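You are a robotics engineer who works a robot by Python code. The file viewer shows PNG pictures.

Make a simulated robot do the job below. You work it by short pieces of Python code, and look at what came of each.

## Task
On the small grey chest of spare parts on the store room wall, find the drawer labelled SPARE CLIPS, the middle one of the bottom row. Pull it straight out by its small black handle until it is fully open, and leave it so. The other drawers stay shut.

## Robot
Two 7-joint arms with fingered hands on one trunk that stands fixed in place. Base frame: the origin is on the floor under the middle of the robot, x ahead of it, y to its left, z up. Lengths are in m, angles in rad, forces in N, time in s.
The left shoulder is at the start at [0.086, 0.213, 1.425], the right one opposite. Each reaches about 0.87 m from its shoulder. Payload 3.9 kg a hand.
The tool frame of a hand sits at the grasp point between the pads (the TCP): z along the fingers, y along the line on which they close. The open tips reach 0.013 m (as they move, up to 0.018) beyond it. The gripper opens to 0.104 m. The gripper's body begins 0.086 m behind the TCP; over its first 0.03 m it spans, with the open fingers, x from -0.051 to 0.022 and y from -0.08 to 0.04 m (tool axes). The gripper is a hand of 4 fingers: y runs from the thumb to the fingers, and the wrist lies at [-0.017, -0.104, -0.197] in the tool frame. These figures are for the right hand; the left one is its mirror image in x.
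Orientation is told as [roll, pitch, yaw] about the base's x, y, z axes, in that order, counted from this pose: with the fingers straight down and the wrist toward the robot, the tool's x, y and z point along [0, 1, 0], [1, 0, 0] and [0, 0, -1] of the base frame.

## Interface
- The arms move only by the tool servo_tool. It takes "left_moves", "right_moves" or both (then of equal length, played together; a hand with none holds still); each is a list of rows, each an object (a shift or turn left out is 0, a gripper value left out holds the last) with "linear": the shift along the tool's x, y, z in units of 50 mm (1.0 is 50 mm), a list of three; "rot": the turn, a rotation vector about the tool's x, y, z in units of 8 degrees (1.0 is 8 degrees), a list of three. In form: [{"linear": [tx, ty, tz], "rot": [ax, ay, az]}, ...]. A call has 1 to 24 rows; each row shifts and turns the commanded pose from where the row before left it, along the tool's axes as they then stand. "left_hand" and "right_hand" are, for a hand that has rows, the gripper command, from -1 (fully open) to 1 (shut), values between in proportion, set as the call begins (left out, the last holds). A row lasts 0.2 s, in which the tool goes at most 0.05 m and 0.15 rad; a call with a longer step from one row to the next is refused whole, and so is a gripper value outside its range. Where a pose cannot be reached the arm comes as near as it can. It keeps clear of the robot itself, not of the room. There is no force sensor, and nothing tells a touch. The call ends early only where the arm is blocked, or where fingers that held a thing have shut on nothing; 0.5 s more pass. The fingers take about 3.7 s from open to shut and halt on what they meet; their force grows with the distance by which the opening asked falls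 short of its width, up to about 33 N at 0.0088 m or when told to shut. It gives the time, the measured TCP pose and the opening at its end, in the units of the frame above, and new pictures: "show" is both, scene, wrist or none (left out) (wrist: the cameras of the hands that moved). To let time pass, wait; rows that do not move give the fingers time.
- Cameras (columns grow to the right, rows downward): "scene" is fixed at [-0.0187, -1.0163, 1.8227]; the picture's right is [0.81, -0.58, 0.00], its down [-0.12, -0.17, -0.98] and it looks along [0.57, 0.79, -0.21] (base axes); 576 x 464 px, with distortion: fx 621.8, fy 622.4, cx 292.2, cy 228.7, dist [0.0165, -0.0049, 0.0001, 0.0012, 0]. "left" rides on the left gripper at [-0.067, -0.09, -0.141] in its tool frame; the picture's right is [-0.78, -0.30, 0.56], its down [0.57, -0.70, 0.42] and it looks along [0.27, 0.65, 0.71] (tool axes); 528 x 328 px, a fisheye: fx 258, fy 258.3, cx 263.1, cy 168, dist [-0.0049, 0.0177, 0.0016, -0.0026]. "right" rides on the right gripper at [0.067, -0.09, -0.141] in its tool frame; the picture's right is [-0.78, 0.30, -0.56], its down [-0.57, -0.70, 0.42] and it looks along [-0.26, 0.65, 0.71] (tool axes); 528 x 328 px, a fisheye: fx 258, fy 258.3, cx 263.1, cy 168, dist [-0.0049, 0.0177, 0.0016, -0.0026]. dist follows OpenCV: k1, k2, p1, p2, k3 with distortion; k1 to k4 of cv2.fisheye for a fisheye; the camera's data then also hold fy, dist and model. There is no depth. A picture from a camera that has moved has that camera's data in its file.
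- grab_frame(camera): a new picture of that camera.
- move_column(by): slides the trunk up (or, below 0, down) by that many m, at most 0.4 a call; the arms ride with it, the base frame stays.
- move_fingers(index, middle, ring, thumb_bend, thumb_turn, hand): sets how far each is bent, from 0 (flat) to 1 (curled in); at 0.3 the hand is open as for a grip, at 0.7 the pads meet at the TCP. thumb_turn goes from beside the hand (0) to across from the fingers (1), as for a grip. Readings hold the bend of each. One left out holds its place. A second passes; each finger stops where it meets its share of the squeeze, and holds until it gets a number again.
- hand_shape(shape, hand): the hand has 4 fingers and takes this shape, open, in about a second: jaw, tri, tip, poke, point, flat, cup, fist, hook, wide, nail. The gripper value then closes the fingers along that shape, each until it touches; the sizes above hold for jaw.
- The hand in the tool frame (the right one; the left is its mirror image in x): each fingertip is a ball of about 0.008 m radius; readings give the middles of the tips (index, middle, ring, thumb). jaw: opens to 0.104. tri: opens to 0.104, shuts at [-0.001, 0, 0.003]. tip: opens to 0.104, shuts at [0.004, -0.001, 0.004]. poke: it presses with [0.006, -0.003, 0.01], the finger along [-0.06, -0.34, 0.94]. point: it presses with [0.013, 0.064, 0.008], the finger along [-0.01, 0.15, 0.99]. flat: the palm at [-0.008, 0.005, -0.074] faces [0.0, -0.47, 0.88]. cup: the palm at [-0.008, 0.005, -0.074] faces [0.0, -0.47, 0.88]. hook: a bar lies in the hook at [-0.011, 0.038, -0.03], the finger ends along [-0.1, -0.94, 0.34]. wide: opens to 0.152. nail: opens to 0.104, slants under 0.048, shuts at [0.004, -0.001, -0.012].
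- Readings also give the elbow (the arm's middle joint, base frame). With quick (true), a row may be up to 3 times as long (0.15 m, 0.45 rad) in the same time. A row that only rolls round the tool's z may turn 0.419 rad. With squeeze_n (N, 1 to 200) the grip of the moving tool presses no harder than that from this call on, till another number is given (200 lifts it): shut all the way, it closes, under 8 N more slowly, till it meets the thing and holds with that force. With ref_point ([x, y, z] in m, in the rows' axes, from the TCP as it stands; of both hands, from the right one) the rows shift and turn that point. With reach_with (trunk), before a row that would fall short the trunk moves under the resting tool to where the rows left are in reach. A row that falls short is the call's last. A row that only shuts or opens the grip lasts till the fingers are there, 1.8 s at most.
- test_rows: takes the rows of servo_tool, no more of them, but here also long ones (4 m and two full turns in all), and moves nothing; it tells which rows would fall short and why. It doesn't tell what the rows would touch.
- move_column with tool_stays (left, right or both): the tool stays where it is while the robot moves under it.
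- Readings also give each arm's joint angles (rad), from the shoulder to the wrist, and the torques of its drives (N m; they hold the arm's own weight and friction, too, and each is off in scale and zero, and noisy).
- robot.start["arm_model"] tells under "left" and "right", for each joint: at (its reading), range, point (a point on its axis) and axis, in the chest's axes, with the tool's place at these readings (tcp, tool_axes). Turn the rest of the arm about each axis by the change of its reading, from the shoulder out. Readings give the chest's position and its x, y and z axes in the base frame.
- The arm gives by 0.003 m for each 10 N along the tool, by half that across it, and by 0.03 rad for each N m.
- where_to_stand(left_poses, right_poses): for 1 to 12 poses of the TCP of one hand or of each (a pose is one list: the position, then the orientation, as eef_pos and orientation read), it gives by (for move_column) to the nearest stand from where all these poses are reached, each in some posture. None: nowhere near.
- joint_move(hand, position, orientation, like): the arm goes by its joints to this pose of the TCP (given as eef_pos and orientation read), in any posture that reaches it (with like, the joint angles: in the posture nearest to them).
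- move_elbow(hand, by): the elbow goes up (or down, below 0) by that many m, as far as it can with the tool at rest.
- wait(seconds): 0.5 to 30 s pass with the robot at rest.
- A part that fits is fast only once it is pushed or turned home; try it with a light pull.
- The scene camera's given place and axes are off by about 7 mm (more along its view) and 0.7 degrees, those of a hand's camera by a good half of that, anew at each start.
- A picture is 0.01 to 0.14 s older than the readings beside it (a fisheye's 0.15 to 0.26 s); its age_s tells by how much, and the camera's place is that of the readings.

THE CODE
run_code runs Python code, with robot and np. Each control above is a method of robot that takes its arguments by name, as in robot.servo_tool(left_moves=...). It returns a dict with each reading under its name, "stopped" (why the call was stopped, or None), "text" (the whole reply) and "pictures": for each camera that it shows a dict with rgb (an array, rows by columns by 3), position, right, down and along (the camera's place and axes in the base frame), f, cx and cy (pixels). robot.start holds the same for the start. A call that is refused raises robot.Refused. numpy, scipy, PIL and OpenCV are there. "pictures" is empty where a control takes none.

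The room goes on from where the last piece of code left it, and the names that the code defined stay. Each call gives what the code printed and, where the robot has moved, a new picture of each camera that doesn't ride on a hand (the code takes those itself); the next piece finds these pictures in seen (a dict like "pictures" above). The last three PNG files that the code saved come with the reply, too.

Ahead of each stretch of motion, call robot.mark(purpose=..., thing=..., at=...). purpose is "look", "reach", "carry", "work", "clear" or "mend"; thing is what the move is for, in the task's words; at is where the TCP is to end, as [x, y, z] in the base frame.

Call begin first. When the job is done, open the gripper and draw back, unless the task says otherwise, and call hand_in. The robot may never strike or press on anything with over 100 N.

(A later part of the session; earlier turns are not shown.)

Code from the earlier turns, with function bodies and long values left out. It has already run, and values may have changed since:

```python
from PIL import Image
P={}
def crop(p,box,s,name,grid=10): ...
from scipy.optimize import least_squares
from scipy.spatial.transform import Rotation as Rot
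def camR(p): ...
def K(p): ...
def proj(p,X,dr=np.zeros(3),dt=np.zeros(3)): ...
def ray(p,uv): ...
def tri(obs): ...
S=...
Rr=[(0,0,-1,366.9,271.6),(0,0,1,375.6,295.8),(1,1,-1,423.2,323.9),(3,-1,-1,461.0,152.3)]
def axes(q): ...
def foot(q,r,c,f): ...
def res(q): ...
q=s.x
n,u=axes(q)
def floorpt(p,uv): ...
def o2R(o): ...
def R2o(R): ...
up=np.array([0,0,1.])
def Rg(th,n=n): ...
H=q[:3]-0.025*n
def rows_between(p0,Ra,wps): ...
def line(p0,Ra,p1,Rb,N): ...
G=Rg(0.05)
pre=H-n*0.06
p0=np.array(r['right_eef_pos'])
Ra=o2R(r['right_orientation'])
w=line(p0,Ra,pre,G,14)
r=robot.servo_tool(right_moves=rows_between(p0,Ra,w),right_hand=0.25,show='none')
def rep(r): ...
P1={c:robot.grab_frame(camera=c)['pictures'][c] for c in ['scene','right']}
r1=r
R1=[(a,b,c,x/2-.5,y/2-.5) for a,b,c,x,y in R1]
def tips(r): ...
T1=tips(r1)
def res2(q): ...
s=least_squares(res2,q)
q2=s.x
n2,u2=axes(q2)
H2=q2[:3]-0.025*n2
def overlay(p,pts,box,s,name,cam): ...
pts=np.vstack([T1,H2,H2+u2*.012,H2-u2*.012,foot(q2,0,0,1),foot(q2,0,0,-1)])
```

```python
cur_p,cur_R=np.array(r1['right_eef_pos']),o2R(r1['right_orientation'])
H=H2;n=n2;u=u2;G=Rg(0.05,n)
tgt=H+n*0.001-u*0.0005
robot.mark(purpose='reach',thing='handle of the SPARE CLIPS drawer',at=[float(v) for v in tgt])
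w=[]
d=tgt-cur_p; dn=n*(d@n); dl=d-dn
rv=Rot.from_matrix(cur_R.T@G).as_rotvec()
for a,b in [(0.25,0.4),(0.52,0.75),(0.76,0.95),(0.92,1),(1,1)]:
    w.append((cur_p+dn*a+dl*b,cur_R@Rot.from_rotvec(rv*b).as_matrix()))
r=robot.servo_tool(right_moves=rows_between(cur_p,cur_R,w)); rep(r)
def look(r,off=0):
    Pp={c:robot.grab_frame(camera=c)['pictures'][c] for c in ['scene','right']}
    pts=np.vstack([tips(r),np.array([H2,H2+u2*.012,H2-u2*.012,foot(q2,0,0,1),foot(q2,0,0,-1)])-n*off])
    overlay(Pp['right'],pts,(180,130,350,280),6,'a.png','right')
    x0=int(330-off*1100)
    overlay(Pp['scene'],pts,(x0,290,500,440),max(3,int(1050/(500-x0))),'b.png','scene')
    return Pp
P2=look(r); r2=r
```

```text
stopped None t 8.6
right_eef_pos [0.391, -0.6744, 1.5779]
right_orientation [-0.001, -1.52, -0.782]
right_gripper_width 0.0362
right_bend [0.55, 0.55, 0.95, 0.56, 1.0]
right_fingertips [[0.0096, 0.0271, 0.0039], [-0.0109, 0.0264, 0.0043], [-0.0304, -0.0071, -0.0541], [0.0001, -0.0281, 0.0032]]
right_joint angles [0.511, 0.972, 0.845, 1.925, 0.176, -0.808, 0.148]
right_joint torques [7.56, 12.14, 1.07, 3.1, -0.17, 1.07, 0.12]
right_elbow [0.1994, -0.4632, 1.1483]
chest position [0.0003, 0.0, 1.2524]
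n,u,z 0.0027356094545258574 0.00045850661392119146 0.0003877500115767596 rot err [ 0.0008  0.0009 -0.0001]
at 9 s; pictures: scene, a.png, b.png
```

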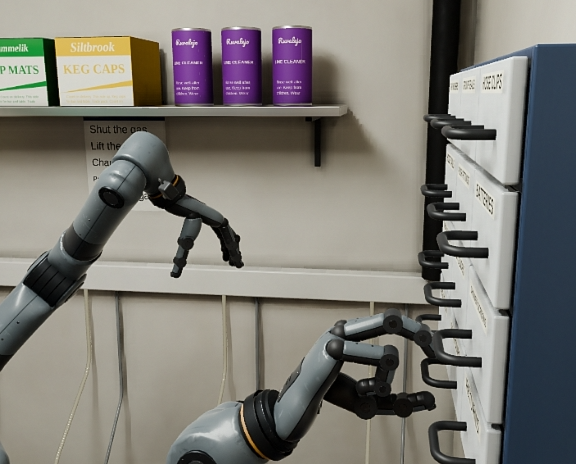

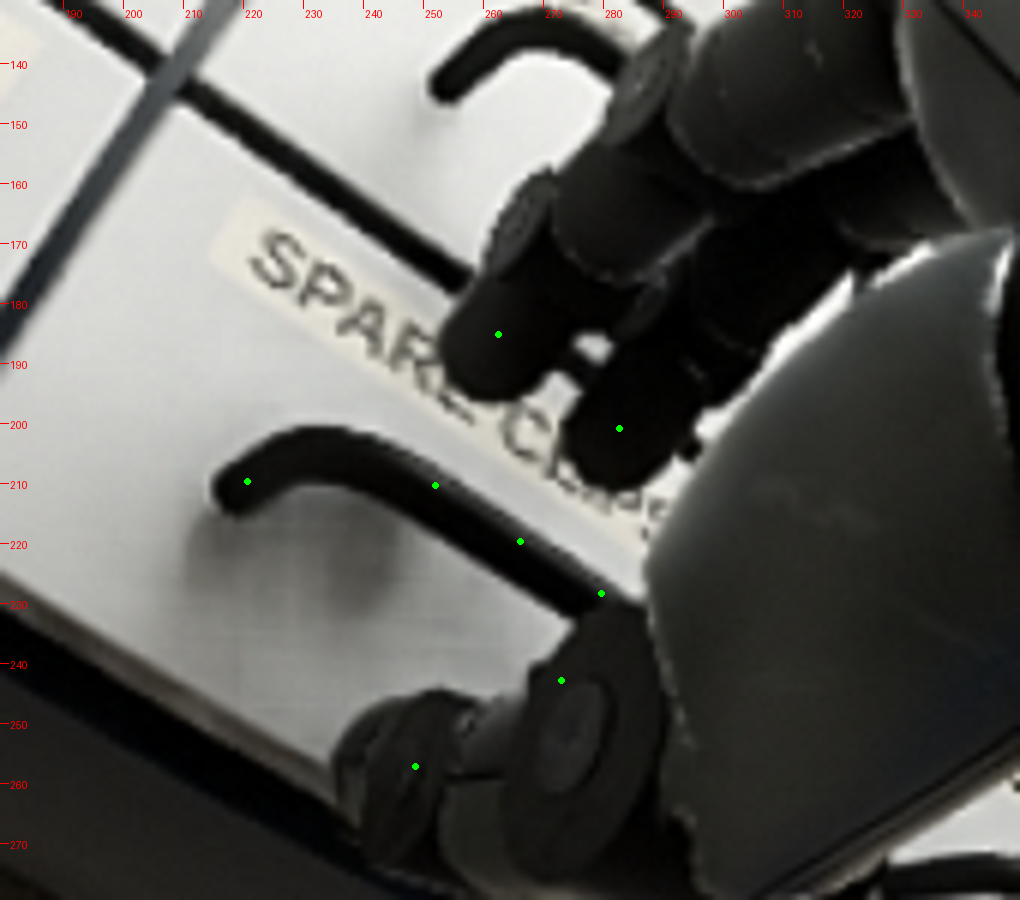

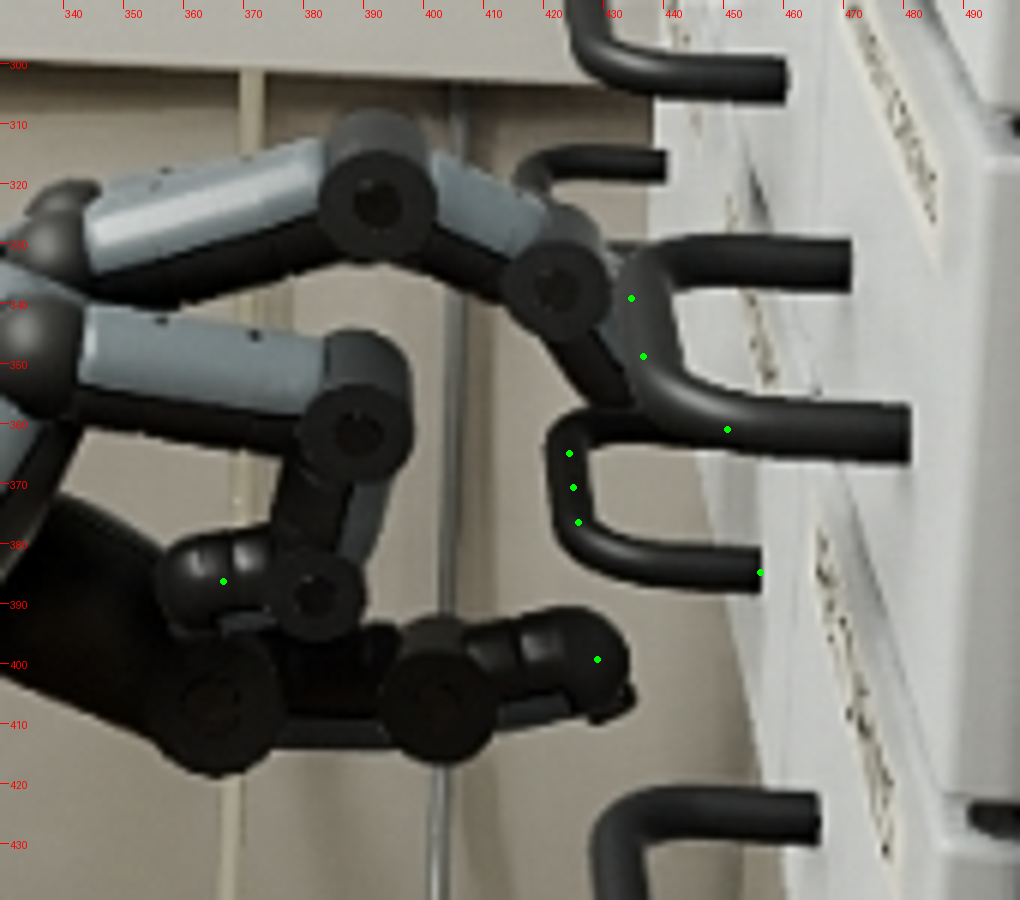

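```python
r=robot.servo_tool(right_moves=[{'linear':[0,0,0]}],right_hand=1,squeeze_n=25); rep(r)
P3=look(r); r3=r
```

```text
stopped None t 11.1
right_eef_pos [0.3905, -0.6748, 1.5766]
right_orientation [0.004, -1.52, -0.788]
right_gripper_width 0.0
right_bend [0.71, 0.72, 1.0, 0.73, 1.0]
right_fingertips [[0.0075, 0.0044, 0.0027], [-0.0115, 0.0016, 0.0011], [-0.0303, -0.0057, -0.0632], [-0.0007, -0.0033, 0.0008]]
right_joint angles [0.51, 0.972, 0.846, 1.93, 0.176, -0.813, 0.148]
right_joint torques [10.77, 17.13, 2.74, 6.1, -0.88, 3.18, 0.23]
right_elbow [0.1994, -0.4632, 1.1483]
chest position [0.0018, -0.0025, 1.2533]
n,u,z 0.0026639241220367564 0.0010947936663636346 -0.0009122499884233193 rot err [ 0.0008 -0.0001  0.0002]
at 11 s; pictures: scene, a.png, b.png
```

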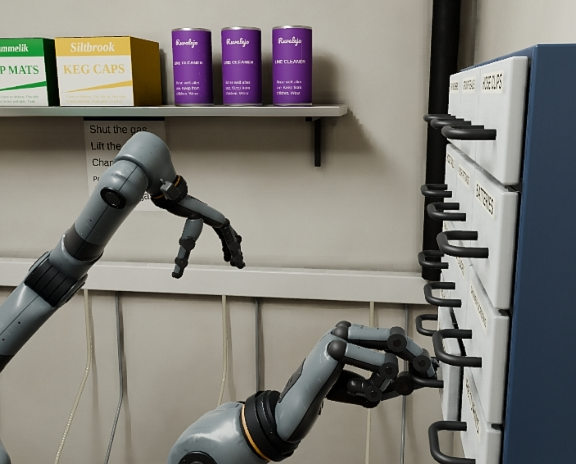

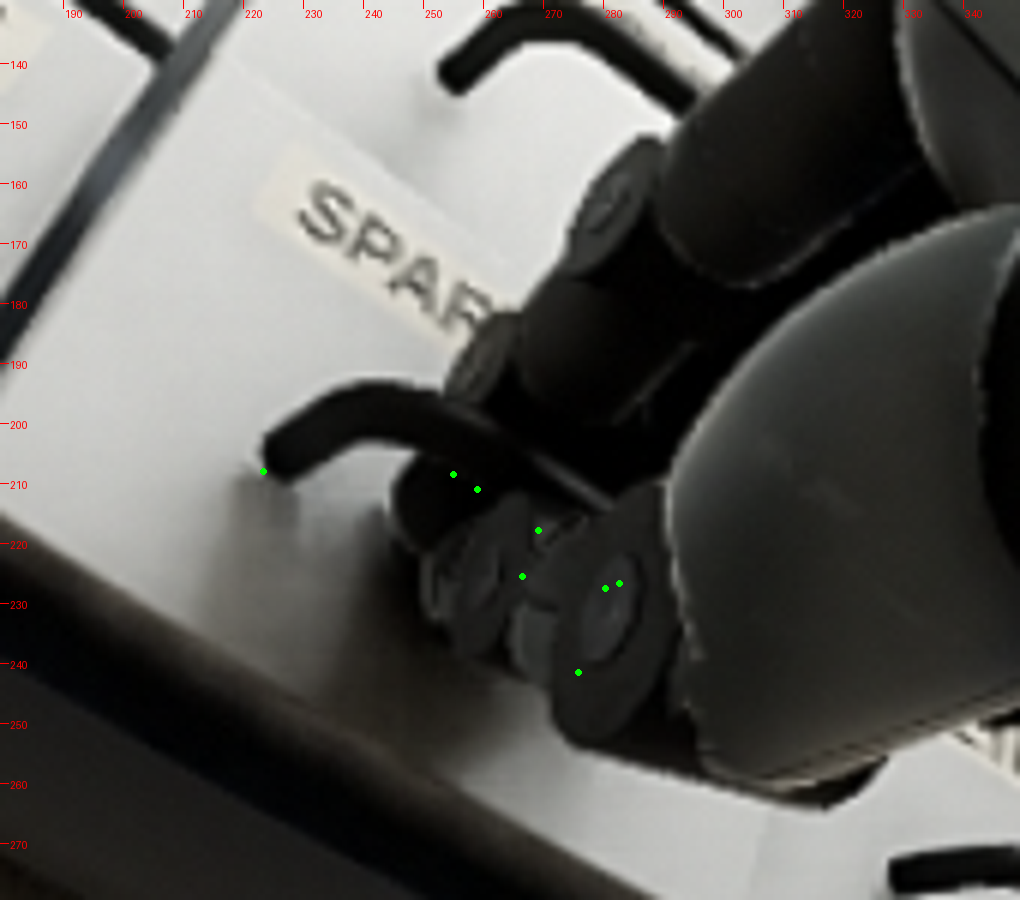

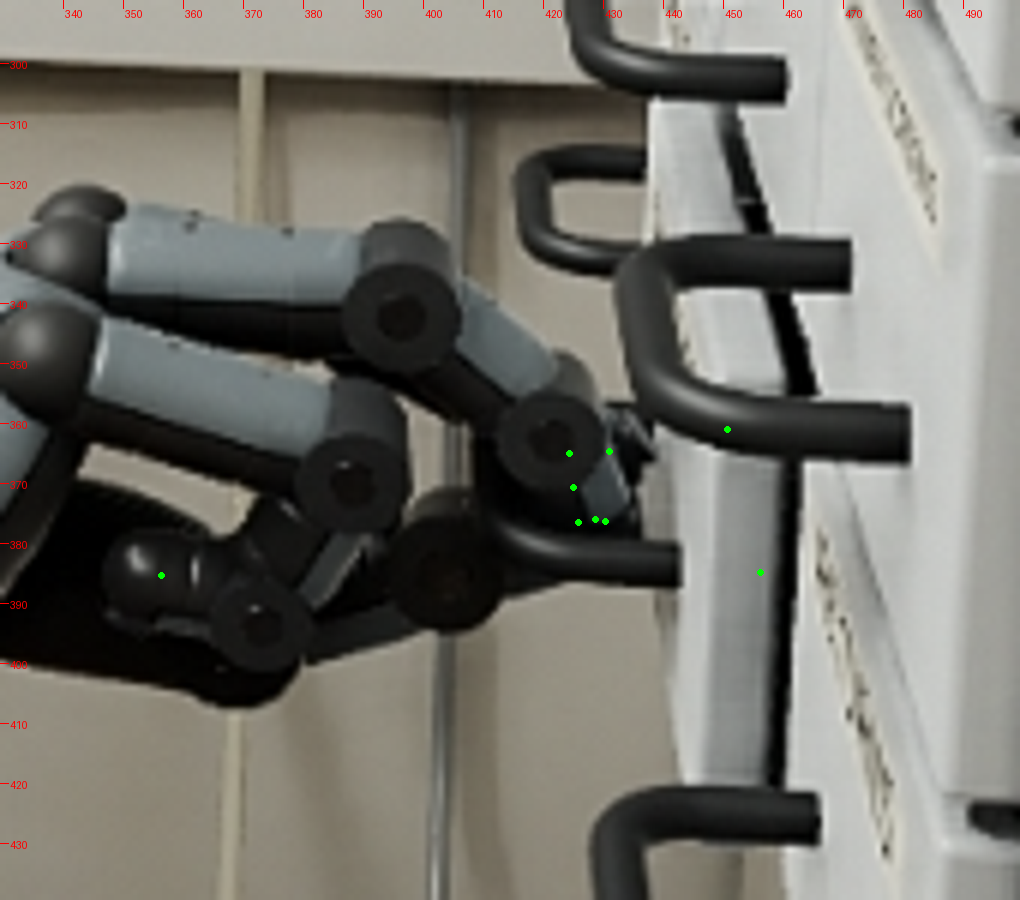

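```python
AM=robot.start['arm_model']['right']
def fk(qj):
    pts=np.array(AM['point']);ax=np.array(AM['axis']);t=np.array(AM['tcp'])
    for i in range(7):
        Ri=Rot.from_rotvec(ax[i]*(qj[i]-AM['at'][i])); o=pts[i].copy()
        if i<6:
            pts[i+1:]=Ri.apply(pts[i+1:]-o)+o; ax[i+1:]=Ri.apply(ax[i+1:])
        t=Ri.apply(t-o)+o
    return pts,ax,t
def Jv(qj):
    pts,ax,t=fk(qj); return np.cross(ax,t-pts)
def dF(ra,rb):
    J=Jv(rb['right_joint angles']); dt=np.array(rb['right_joint torques'])-np.array(ra['right_joint torques'])
    W=np.array([.3,.3,.6,.6,1,1,1])
    F=np.linalg.lstsq(J*W[:,None],dt*W,rcond=None)[0]; return np.array([F@n,F@u,F[2]])
print('force by hand (n,u,z)',dF(r2,r3))
def rayc(p,uv,cam):
    dr,dt=(q2[7:10],q2[10:13]) if cam=='scene' else (q2[13:16],camR(p).T@q2[16:19])
    d=camR(p).T@Rot.from_rotvec(-dr).apply(camR(p)@ray(p,uv)); return p['position']+dt,d
def onplane(p,uv,cam,nn,X0):
    o,d=rayc(p,uv,cam); X=o+d*((X0-o)@nn)/(d@nn); X=X-q2[:3]; return np.array([X@n,X@u,X[2]])
a=onplane(P1['right'],(43,171.5),'right',n,q2[:3]+n*0.012); print(a)
print(onplane(P1['right'],(65,209.5),'right',up,q2[:3]+up*a[2]),onplane(P1['right'],(65,209.5),'right',u,q2[:3]+u*a[1]))
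```

```text
force by hand (n,u,z) [-1.0178  1.5872 10.3414]
[ 0.012  -0.1795 -0.0308]
[ 0.1488 -0.1766 -0.0308] [ 0.1589 -0.1795 -0.0298]
at 11 s; pictures: none, as the robot has not moved
```

```python
robot.mark(purpose='work',thing='SPARE CLIPS drawer, pulled out by its handle',at=[float(v) for v in H-n*0.10])
def lin(ds): return [{'linear':[float(v) for v in G.T@d/0.05]} for d in ds]
r=robot.servo_tool(right_moves=lin([-n*0.006-up*0.0006,-n*0.010-up*0.0006,-n*0.012,-n*0.012,-n*0.012,-n*0.010])); rep(r)
print(dF(r2,r)); r4=r
P4=look(r,0.074)
```

```text
stopped None t 12.8
right_eef_pos [0.3463, -0.6293, 1.5769]
right_orientation [0.006, -1.52, -0.791]
right_gripper_width 0.0
right_bend [0.71, 0.72, 1.0, 0.73, 1.0]
right_fingertips [[0.0075, 0.0044, 0.0027], [-0.0115, 0.0016, 0.0011], [-0.0296, -0.0049, -0.0643], [-0.0007, -0.0033, 0.0008]]
right_joint angles [0.459, 0.955, 0.915, 2.135, 0.204, -0.977, 0.159]
right_joint torques [8.34, 16.01, 2.44, 4.03, -0.59, 2.73, 0.25]
right_elbow [0.1913, -0.4625, 1.1362]
chest position [0.0016, -0.0021, 1.2535]
n,u,z -0.06076207179736957 7.840711024796859e-05 -0.0006122499884233523 rot err [ 0.0008 -0.0011  0.0004]
[1.934  1.8059 9.4148]
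at 13 s; pictures: scene, a.png, b.png
```

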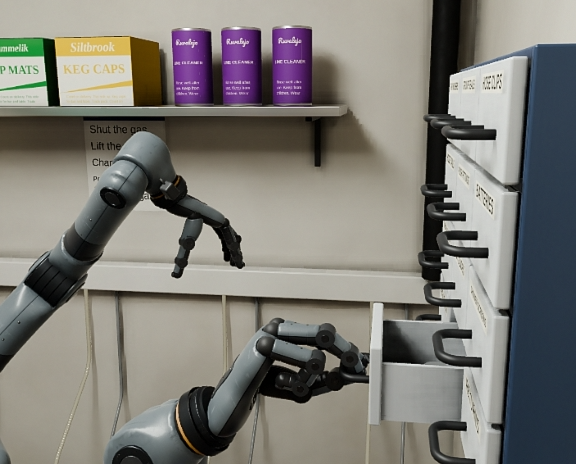

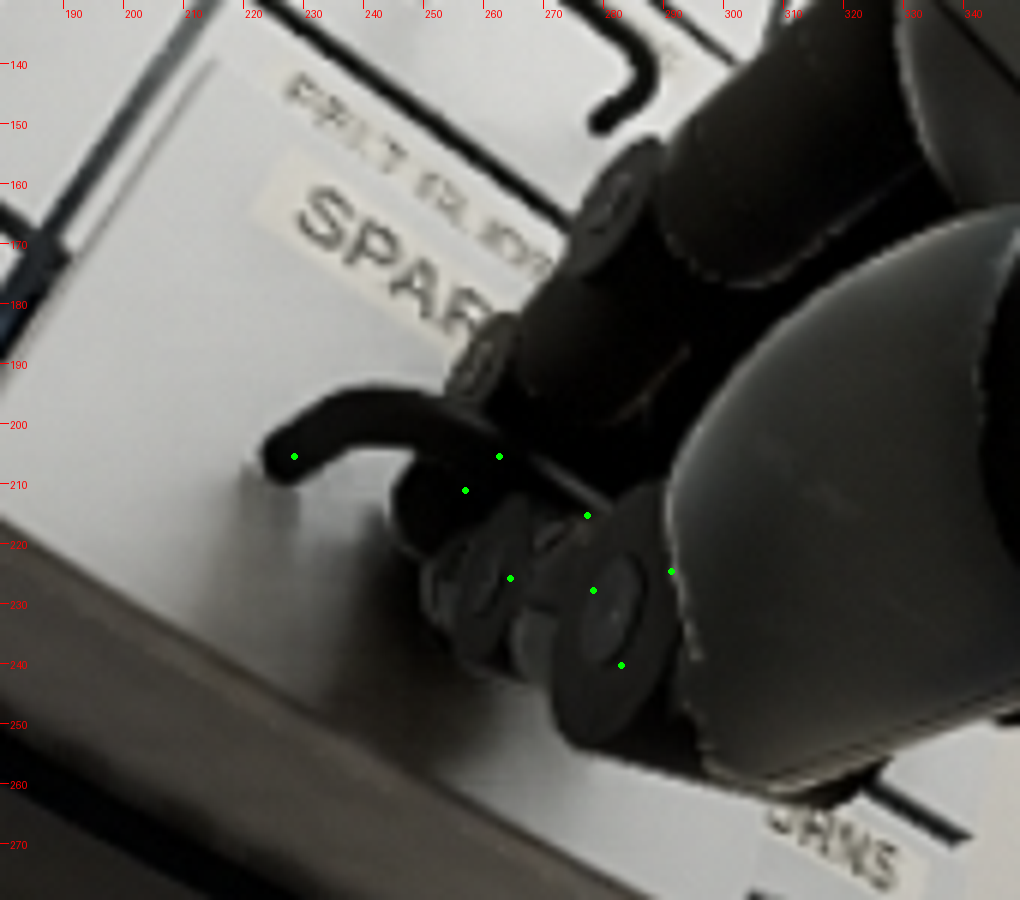

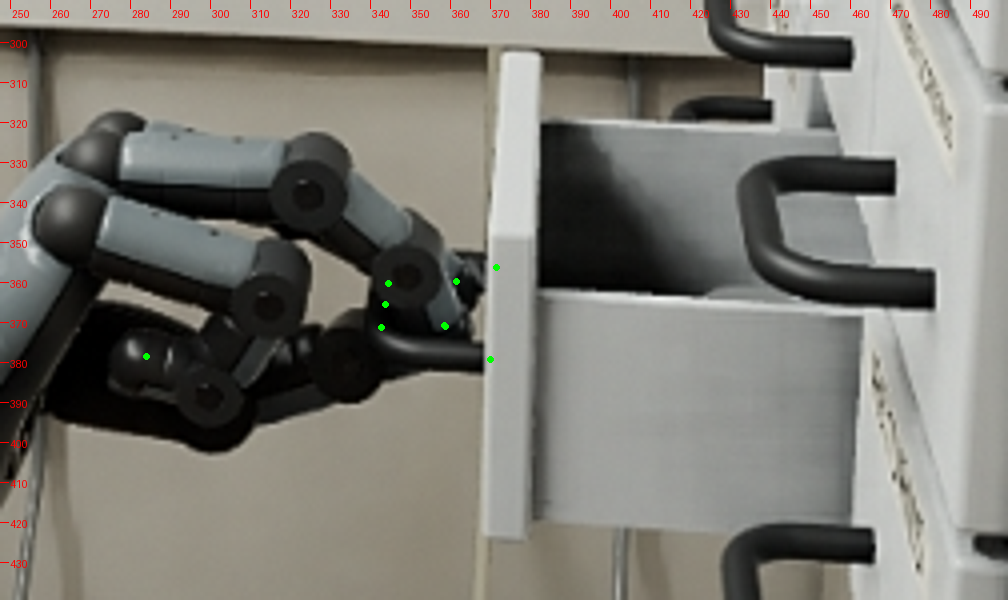

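```python
prev=r4
for i in range(5):
    r=robot.servo_tool(right_moves=lin([-n*0.0035,-n*0.0035]))
    F=dF(r4,r); d=(np.array(r['right_eef_pos'])-H)@n
    print(i,round(d,4),F,dF(prev,r),r['right_fingertips'][:2],r['chest position'],r['stopped'])
    st=(np.array(prev['right_eef_pos'])-np.array(r['right_eef_pos']))@n
    prev=r
    if r['stopped'] or F[0]<-5 or st<0.004: break
rep(r); r5=r
P5=look(r,-d+0.0145)
```

```text
0 -0.0682 [ 1.5444 -0.1301 -0.2687] [ 1.5444 -0.1301 -0.2687] [[0.0075, 0.0044, 0.0027], [-0.0115, 0.0016, 0.0011]] [0.0007, -0.0015, 1.2523] None
1 -0.0742 [ 1.3609 -0.4459 -2.5929] [-0.1889 -0.3185 -2.3266] [[0.0075, 0.0044, 0.0027], [-0.0115, 0.0016, 0.0011]] [0.0005, -0.0014, 1.2523] None
2 -0.0823 [ 1.8961 -0.7541 -0.1319] [ 0.4658 -0.3265  2.4286] [[0.0075, 0.0044, 0.0027], [-0.0115, 0.0016, 0.0011]] [0.0009, -0.0017, 1.2522] None
3 -0.0871 [-2.9431 -0.9783 -3.681 ] [-4.8483 -0.2276 -3.5517] [[0.0075, 0.0044, 0.0027], [-0.0115, 0.0016, 0.0011]] [0.0026, -0.0032, 1.2531] None
4 -0.0864 [-12.0009  -2.1382 -10.6871] [-9.0908 -1.1619 -7.0228] [[0.0068, 0.0046, 0.0024], [-0.0109, 0.0035, 0.0006]] [0.005, -0.0029, 1.2525] None
stopped None t 16.4
right_eef_pos [0.3283, -0.611, 1.5739]
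right_orientation [0.014, -1.514, -0.798]
right_gripper_width 0.0
right_bend [0.71, 0.72, 1.0, 0.74, 1.0]
right_fingertips [[0.0068, 0.0046, 0.0024], [-0.0109, 0.0035, 0.0006], [-0.0296, -0.0049, -0.0643], [-0.0013, -0.0016, 0.0007]]
right_joint angles [0.443, 0.958, 0.946, 2.224, 0.223, -1.066, 0.166]
right_joint torques [7.3, 14.6, 2.58, 7.43, -0.64, 1.98, 0.29]
right_elbow [0.1851, -0.4634, 1.1363]
chest position [0.005, -0.0029, 1.2525]
n,u,z -0.08642969293399416 -0.00017303908022256893 -0.003612249988423244 rot err [ 0.0068 -0.0001  0.0008]
at 16 s; pictures: scene, a.png, b.png
```

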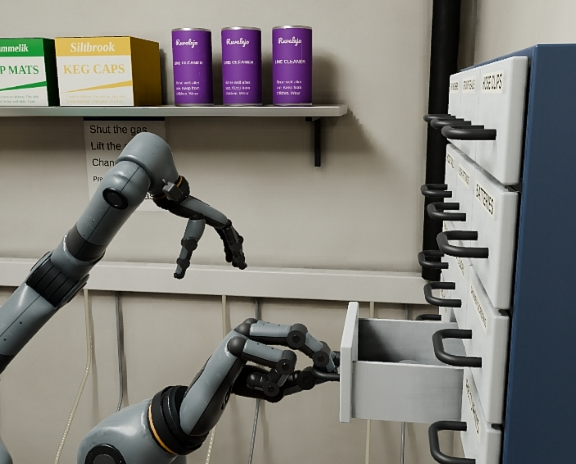

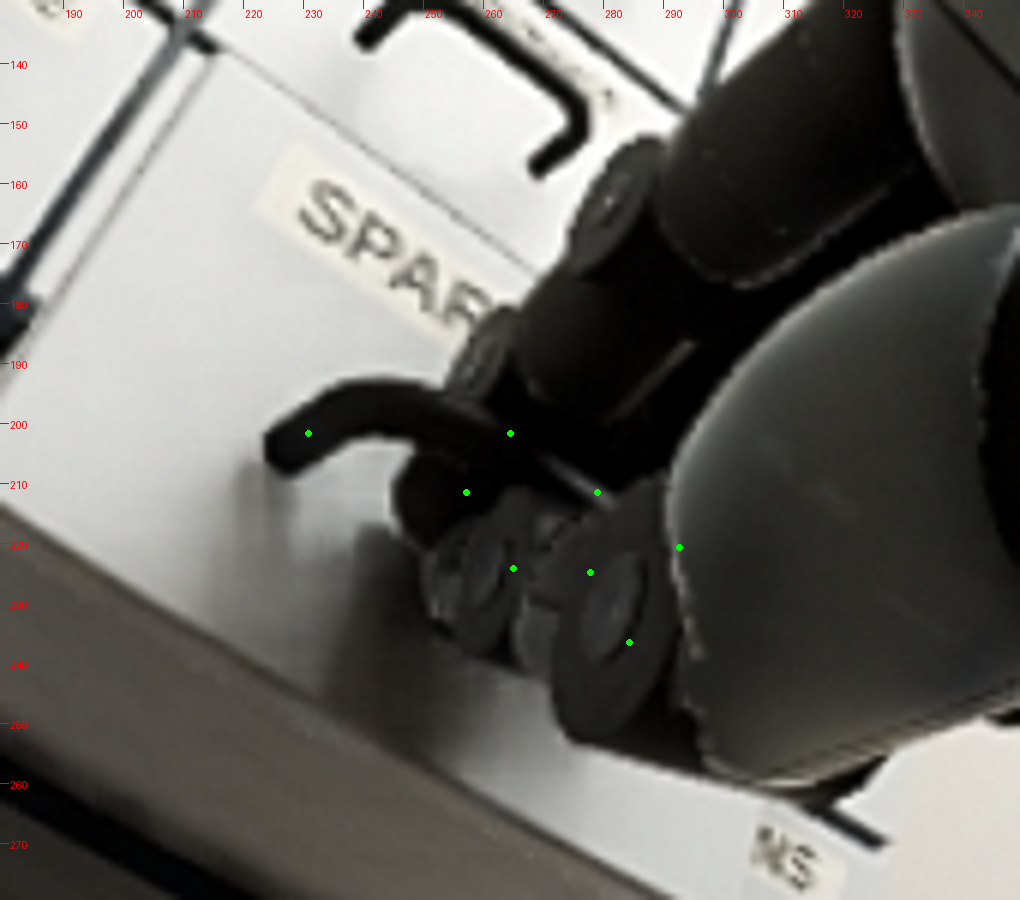

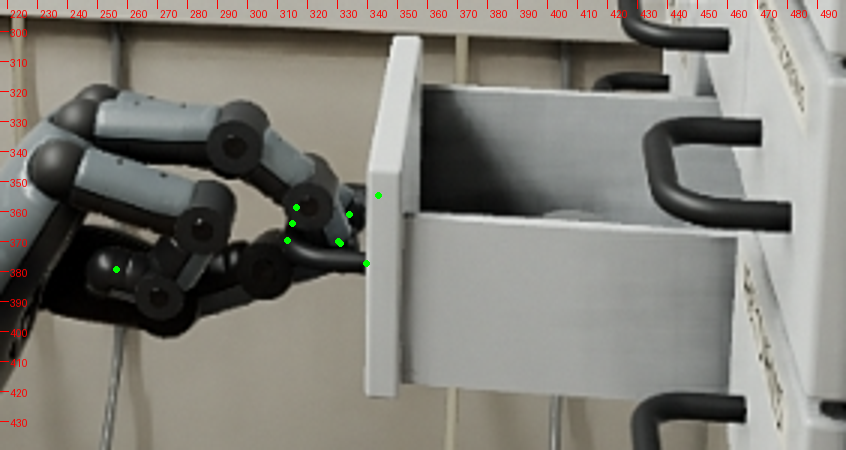

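```python
robot.mark(purpose='clear',thing='handle of the SPARE CLIPS drawer',at=[float(v) for v in H-n*0.19])
r=robot.servo_tool(right_moves=[{'linear':[0,0,0]}],right_hand=0.2); rep(r); r6=r
P6=look(r,0.101)
print(robot.test_rows(right_moves=lin([-n*0.012,-n*0.022,-n*0.026,-n*0.024,-n*0.016]))['text'])
```

```text
stopped None t 18.9
right_eef_pos [0.322, -0.6034, 1.575]
right_orientation [0.0, -1.519, -0.784]
right_gripper_width 0.0431
right_bend [0.54, 0.54, 0.95, 0.52, 1.0]
right_fingertips [[0.008, 0.0284, 0.0041], [-0.0114, 0.0284, 0.004], [-0.0307, -0.0067, -0.0537], [0.0001, -0.0298, 0.0019]]
right_joint angles [0.438, 0.949, 0.951, 2.238, 0.225, -1.07, 0.164]
right_joint torques [5.07, 10.67, 0.24, 1.13, 0.04, 1.05, 0.14]
right_elbow [0.1869, -0.4634, 1.1343]
chest position [0.0006, -0.0011, 1.2526]
n,u,z -0.09625705770962881 -0.0011073310937890026 -0.002512249988423365 rot err [ 0.0018 -0.0001  0.    ]
every row is in reach
right fingertips at the last pose, as now bent (base frame): [[0.26, -0.531, 1.604], [0.246, -0.545, 1.604], [0.191, -0.517, 1.571], [0.251, -0.534, 1.545]]
at 19 s; pictures: scene, a.png, b.png
```

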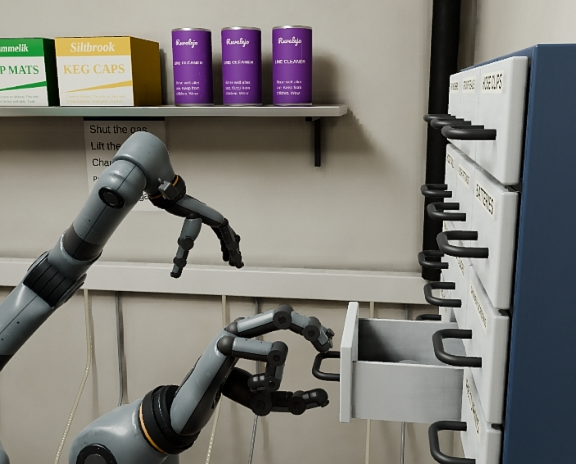

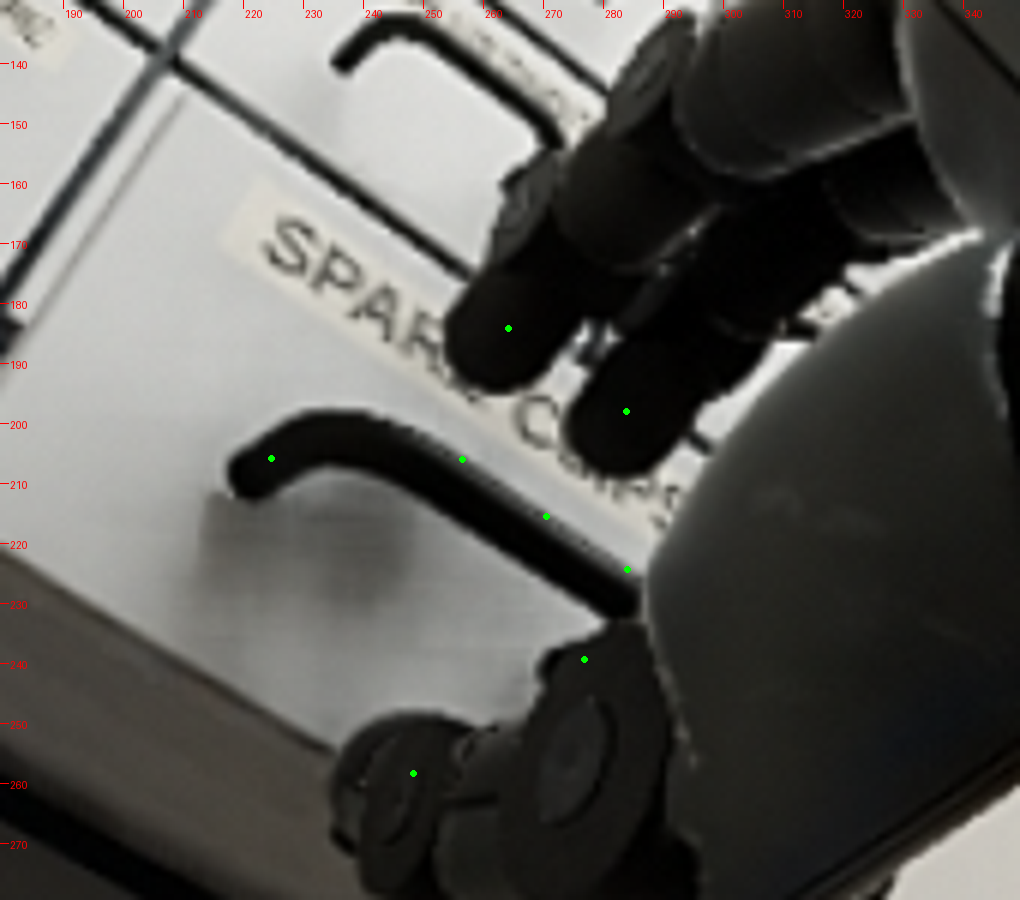

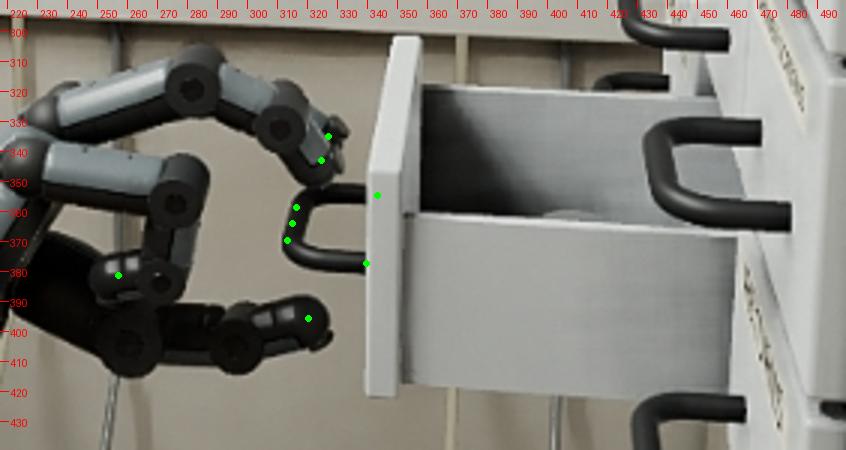

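```python
r=robot.servo_tool(right_moves=lin([-n*0.012,-n*0.022,-n*0.026,-n*0.024,-n*0.016]),right_hand=-1); rep(r)
P7=look(r,0.101)
crop(P7['right'],(0,0,528,328),2,'a.png',50)
```

```text
stopped None t 20.4
right_eef_pos [0.2496, -0.5322, 1.5746]
right_orientation [0.013, -1.523, -0.799]
right_gripper_width 0.0963
right_bend [0.31, 0.3, 0.95, 0.35, 0.98]
right_fingertips [[0.012, 0.0585, 0.0034], [-0.011, 0.0599, 0.0036], [-0.0307, -0.0067, -0.0537], [-0.0006, -0.0593, 0.0008]]
right_joint angles [0.436, 1.012, 1.066, 2.48, 0.319, -1.365, 0.192]
right_joint torques [3.75, 9.75, 0.12, -1.53, 0.3, 0.95, 0.12]
right_elbow [0.1775, -0.4751, 1.1507]
chest position [0.0003, -0.0008, 1.2526]
n,u,z -0.1977987720328038 -0.00041432870510226547 -0.002912249988423321 rot err [-0.0022 -0.0021  0.0007]
at 22 s; pictures: scene, b.png, a.png
```

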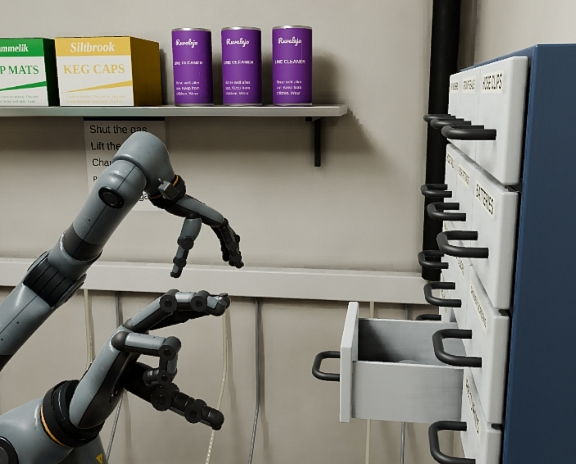

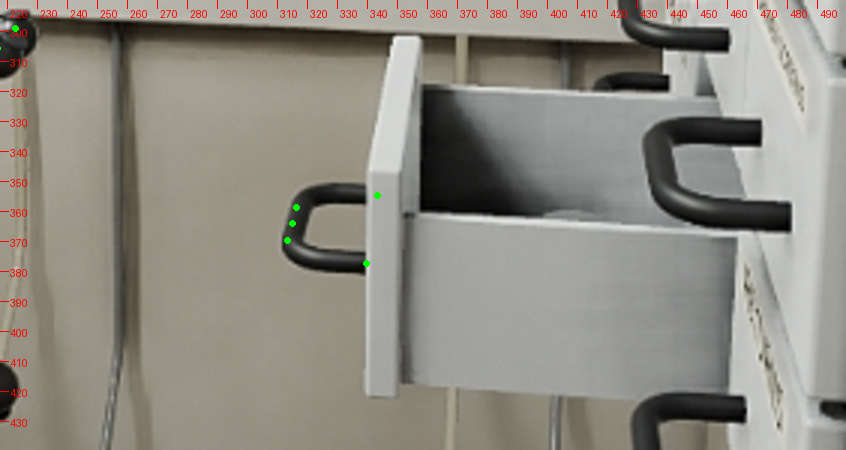

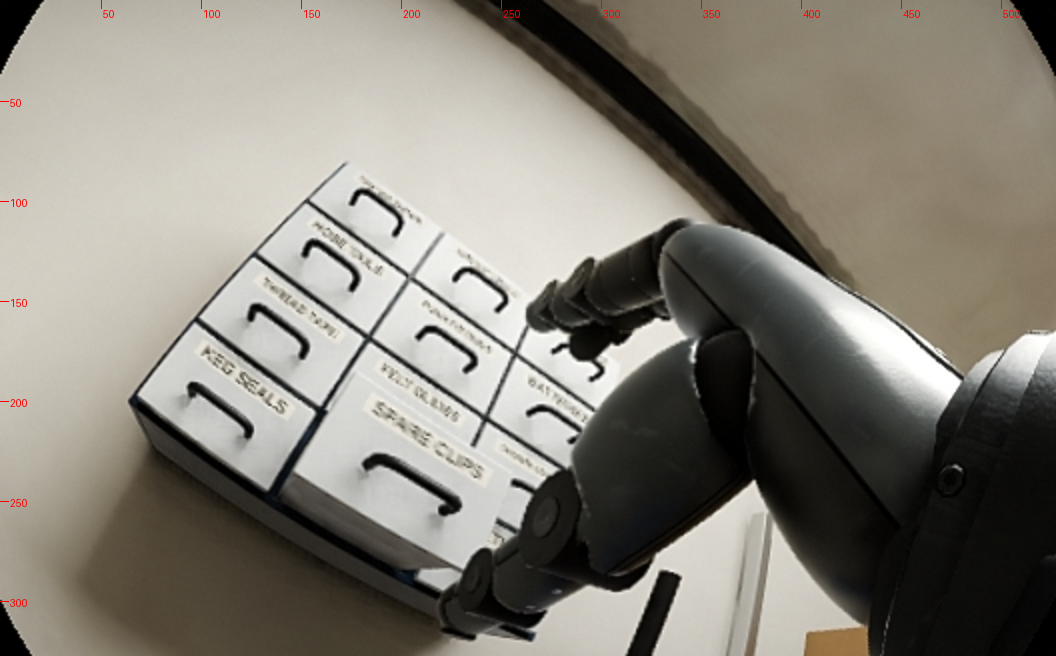

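Request:
hand_in()

```text
Handed in.
```

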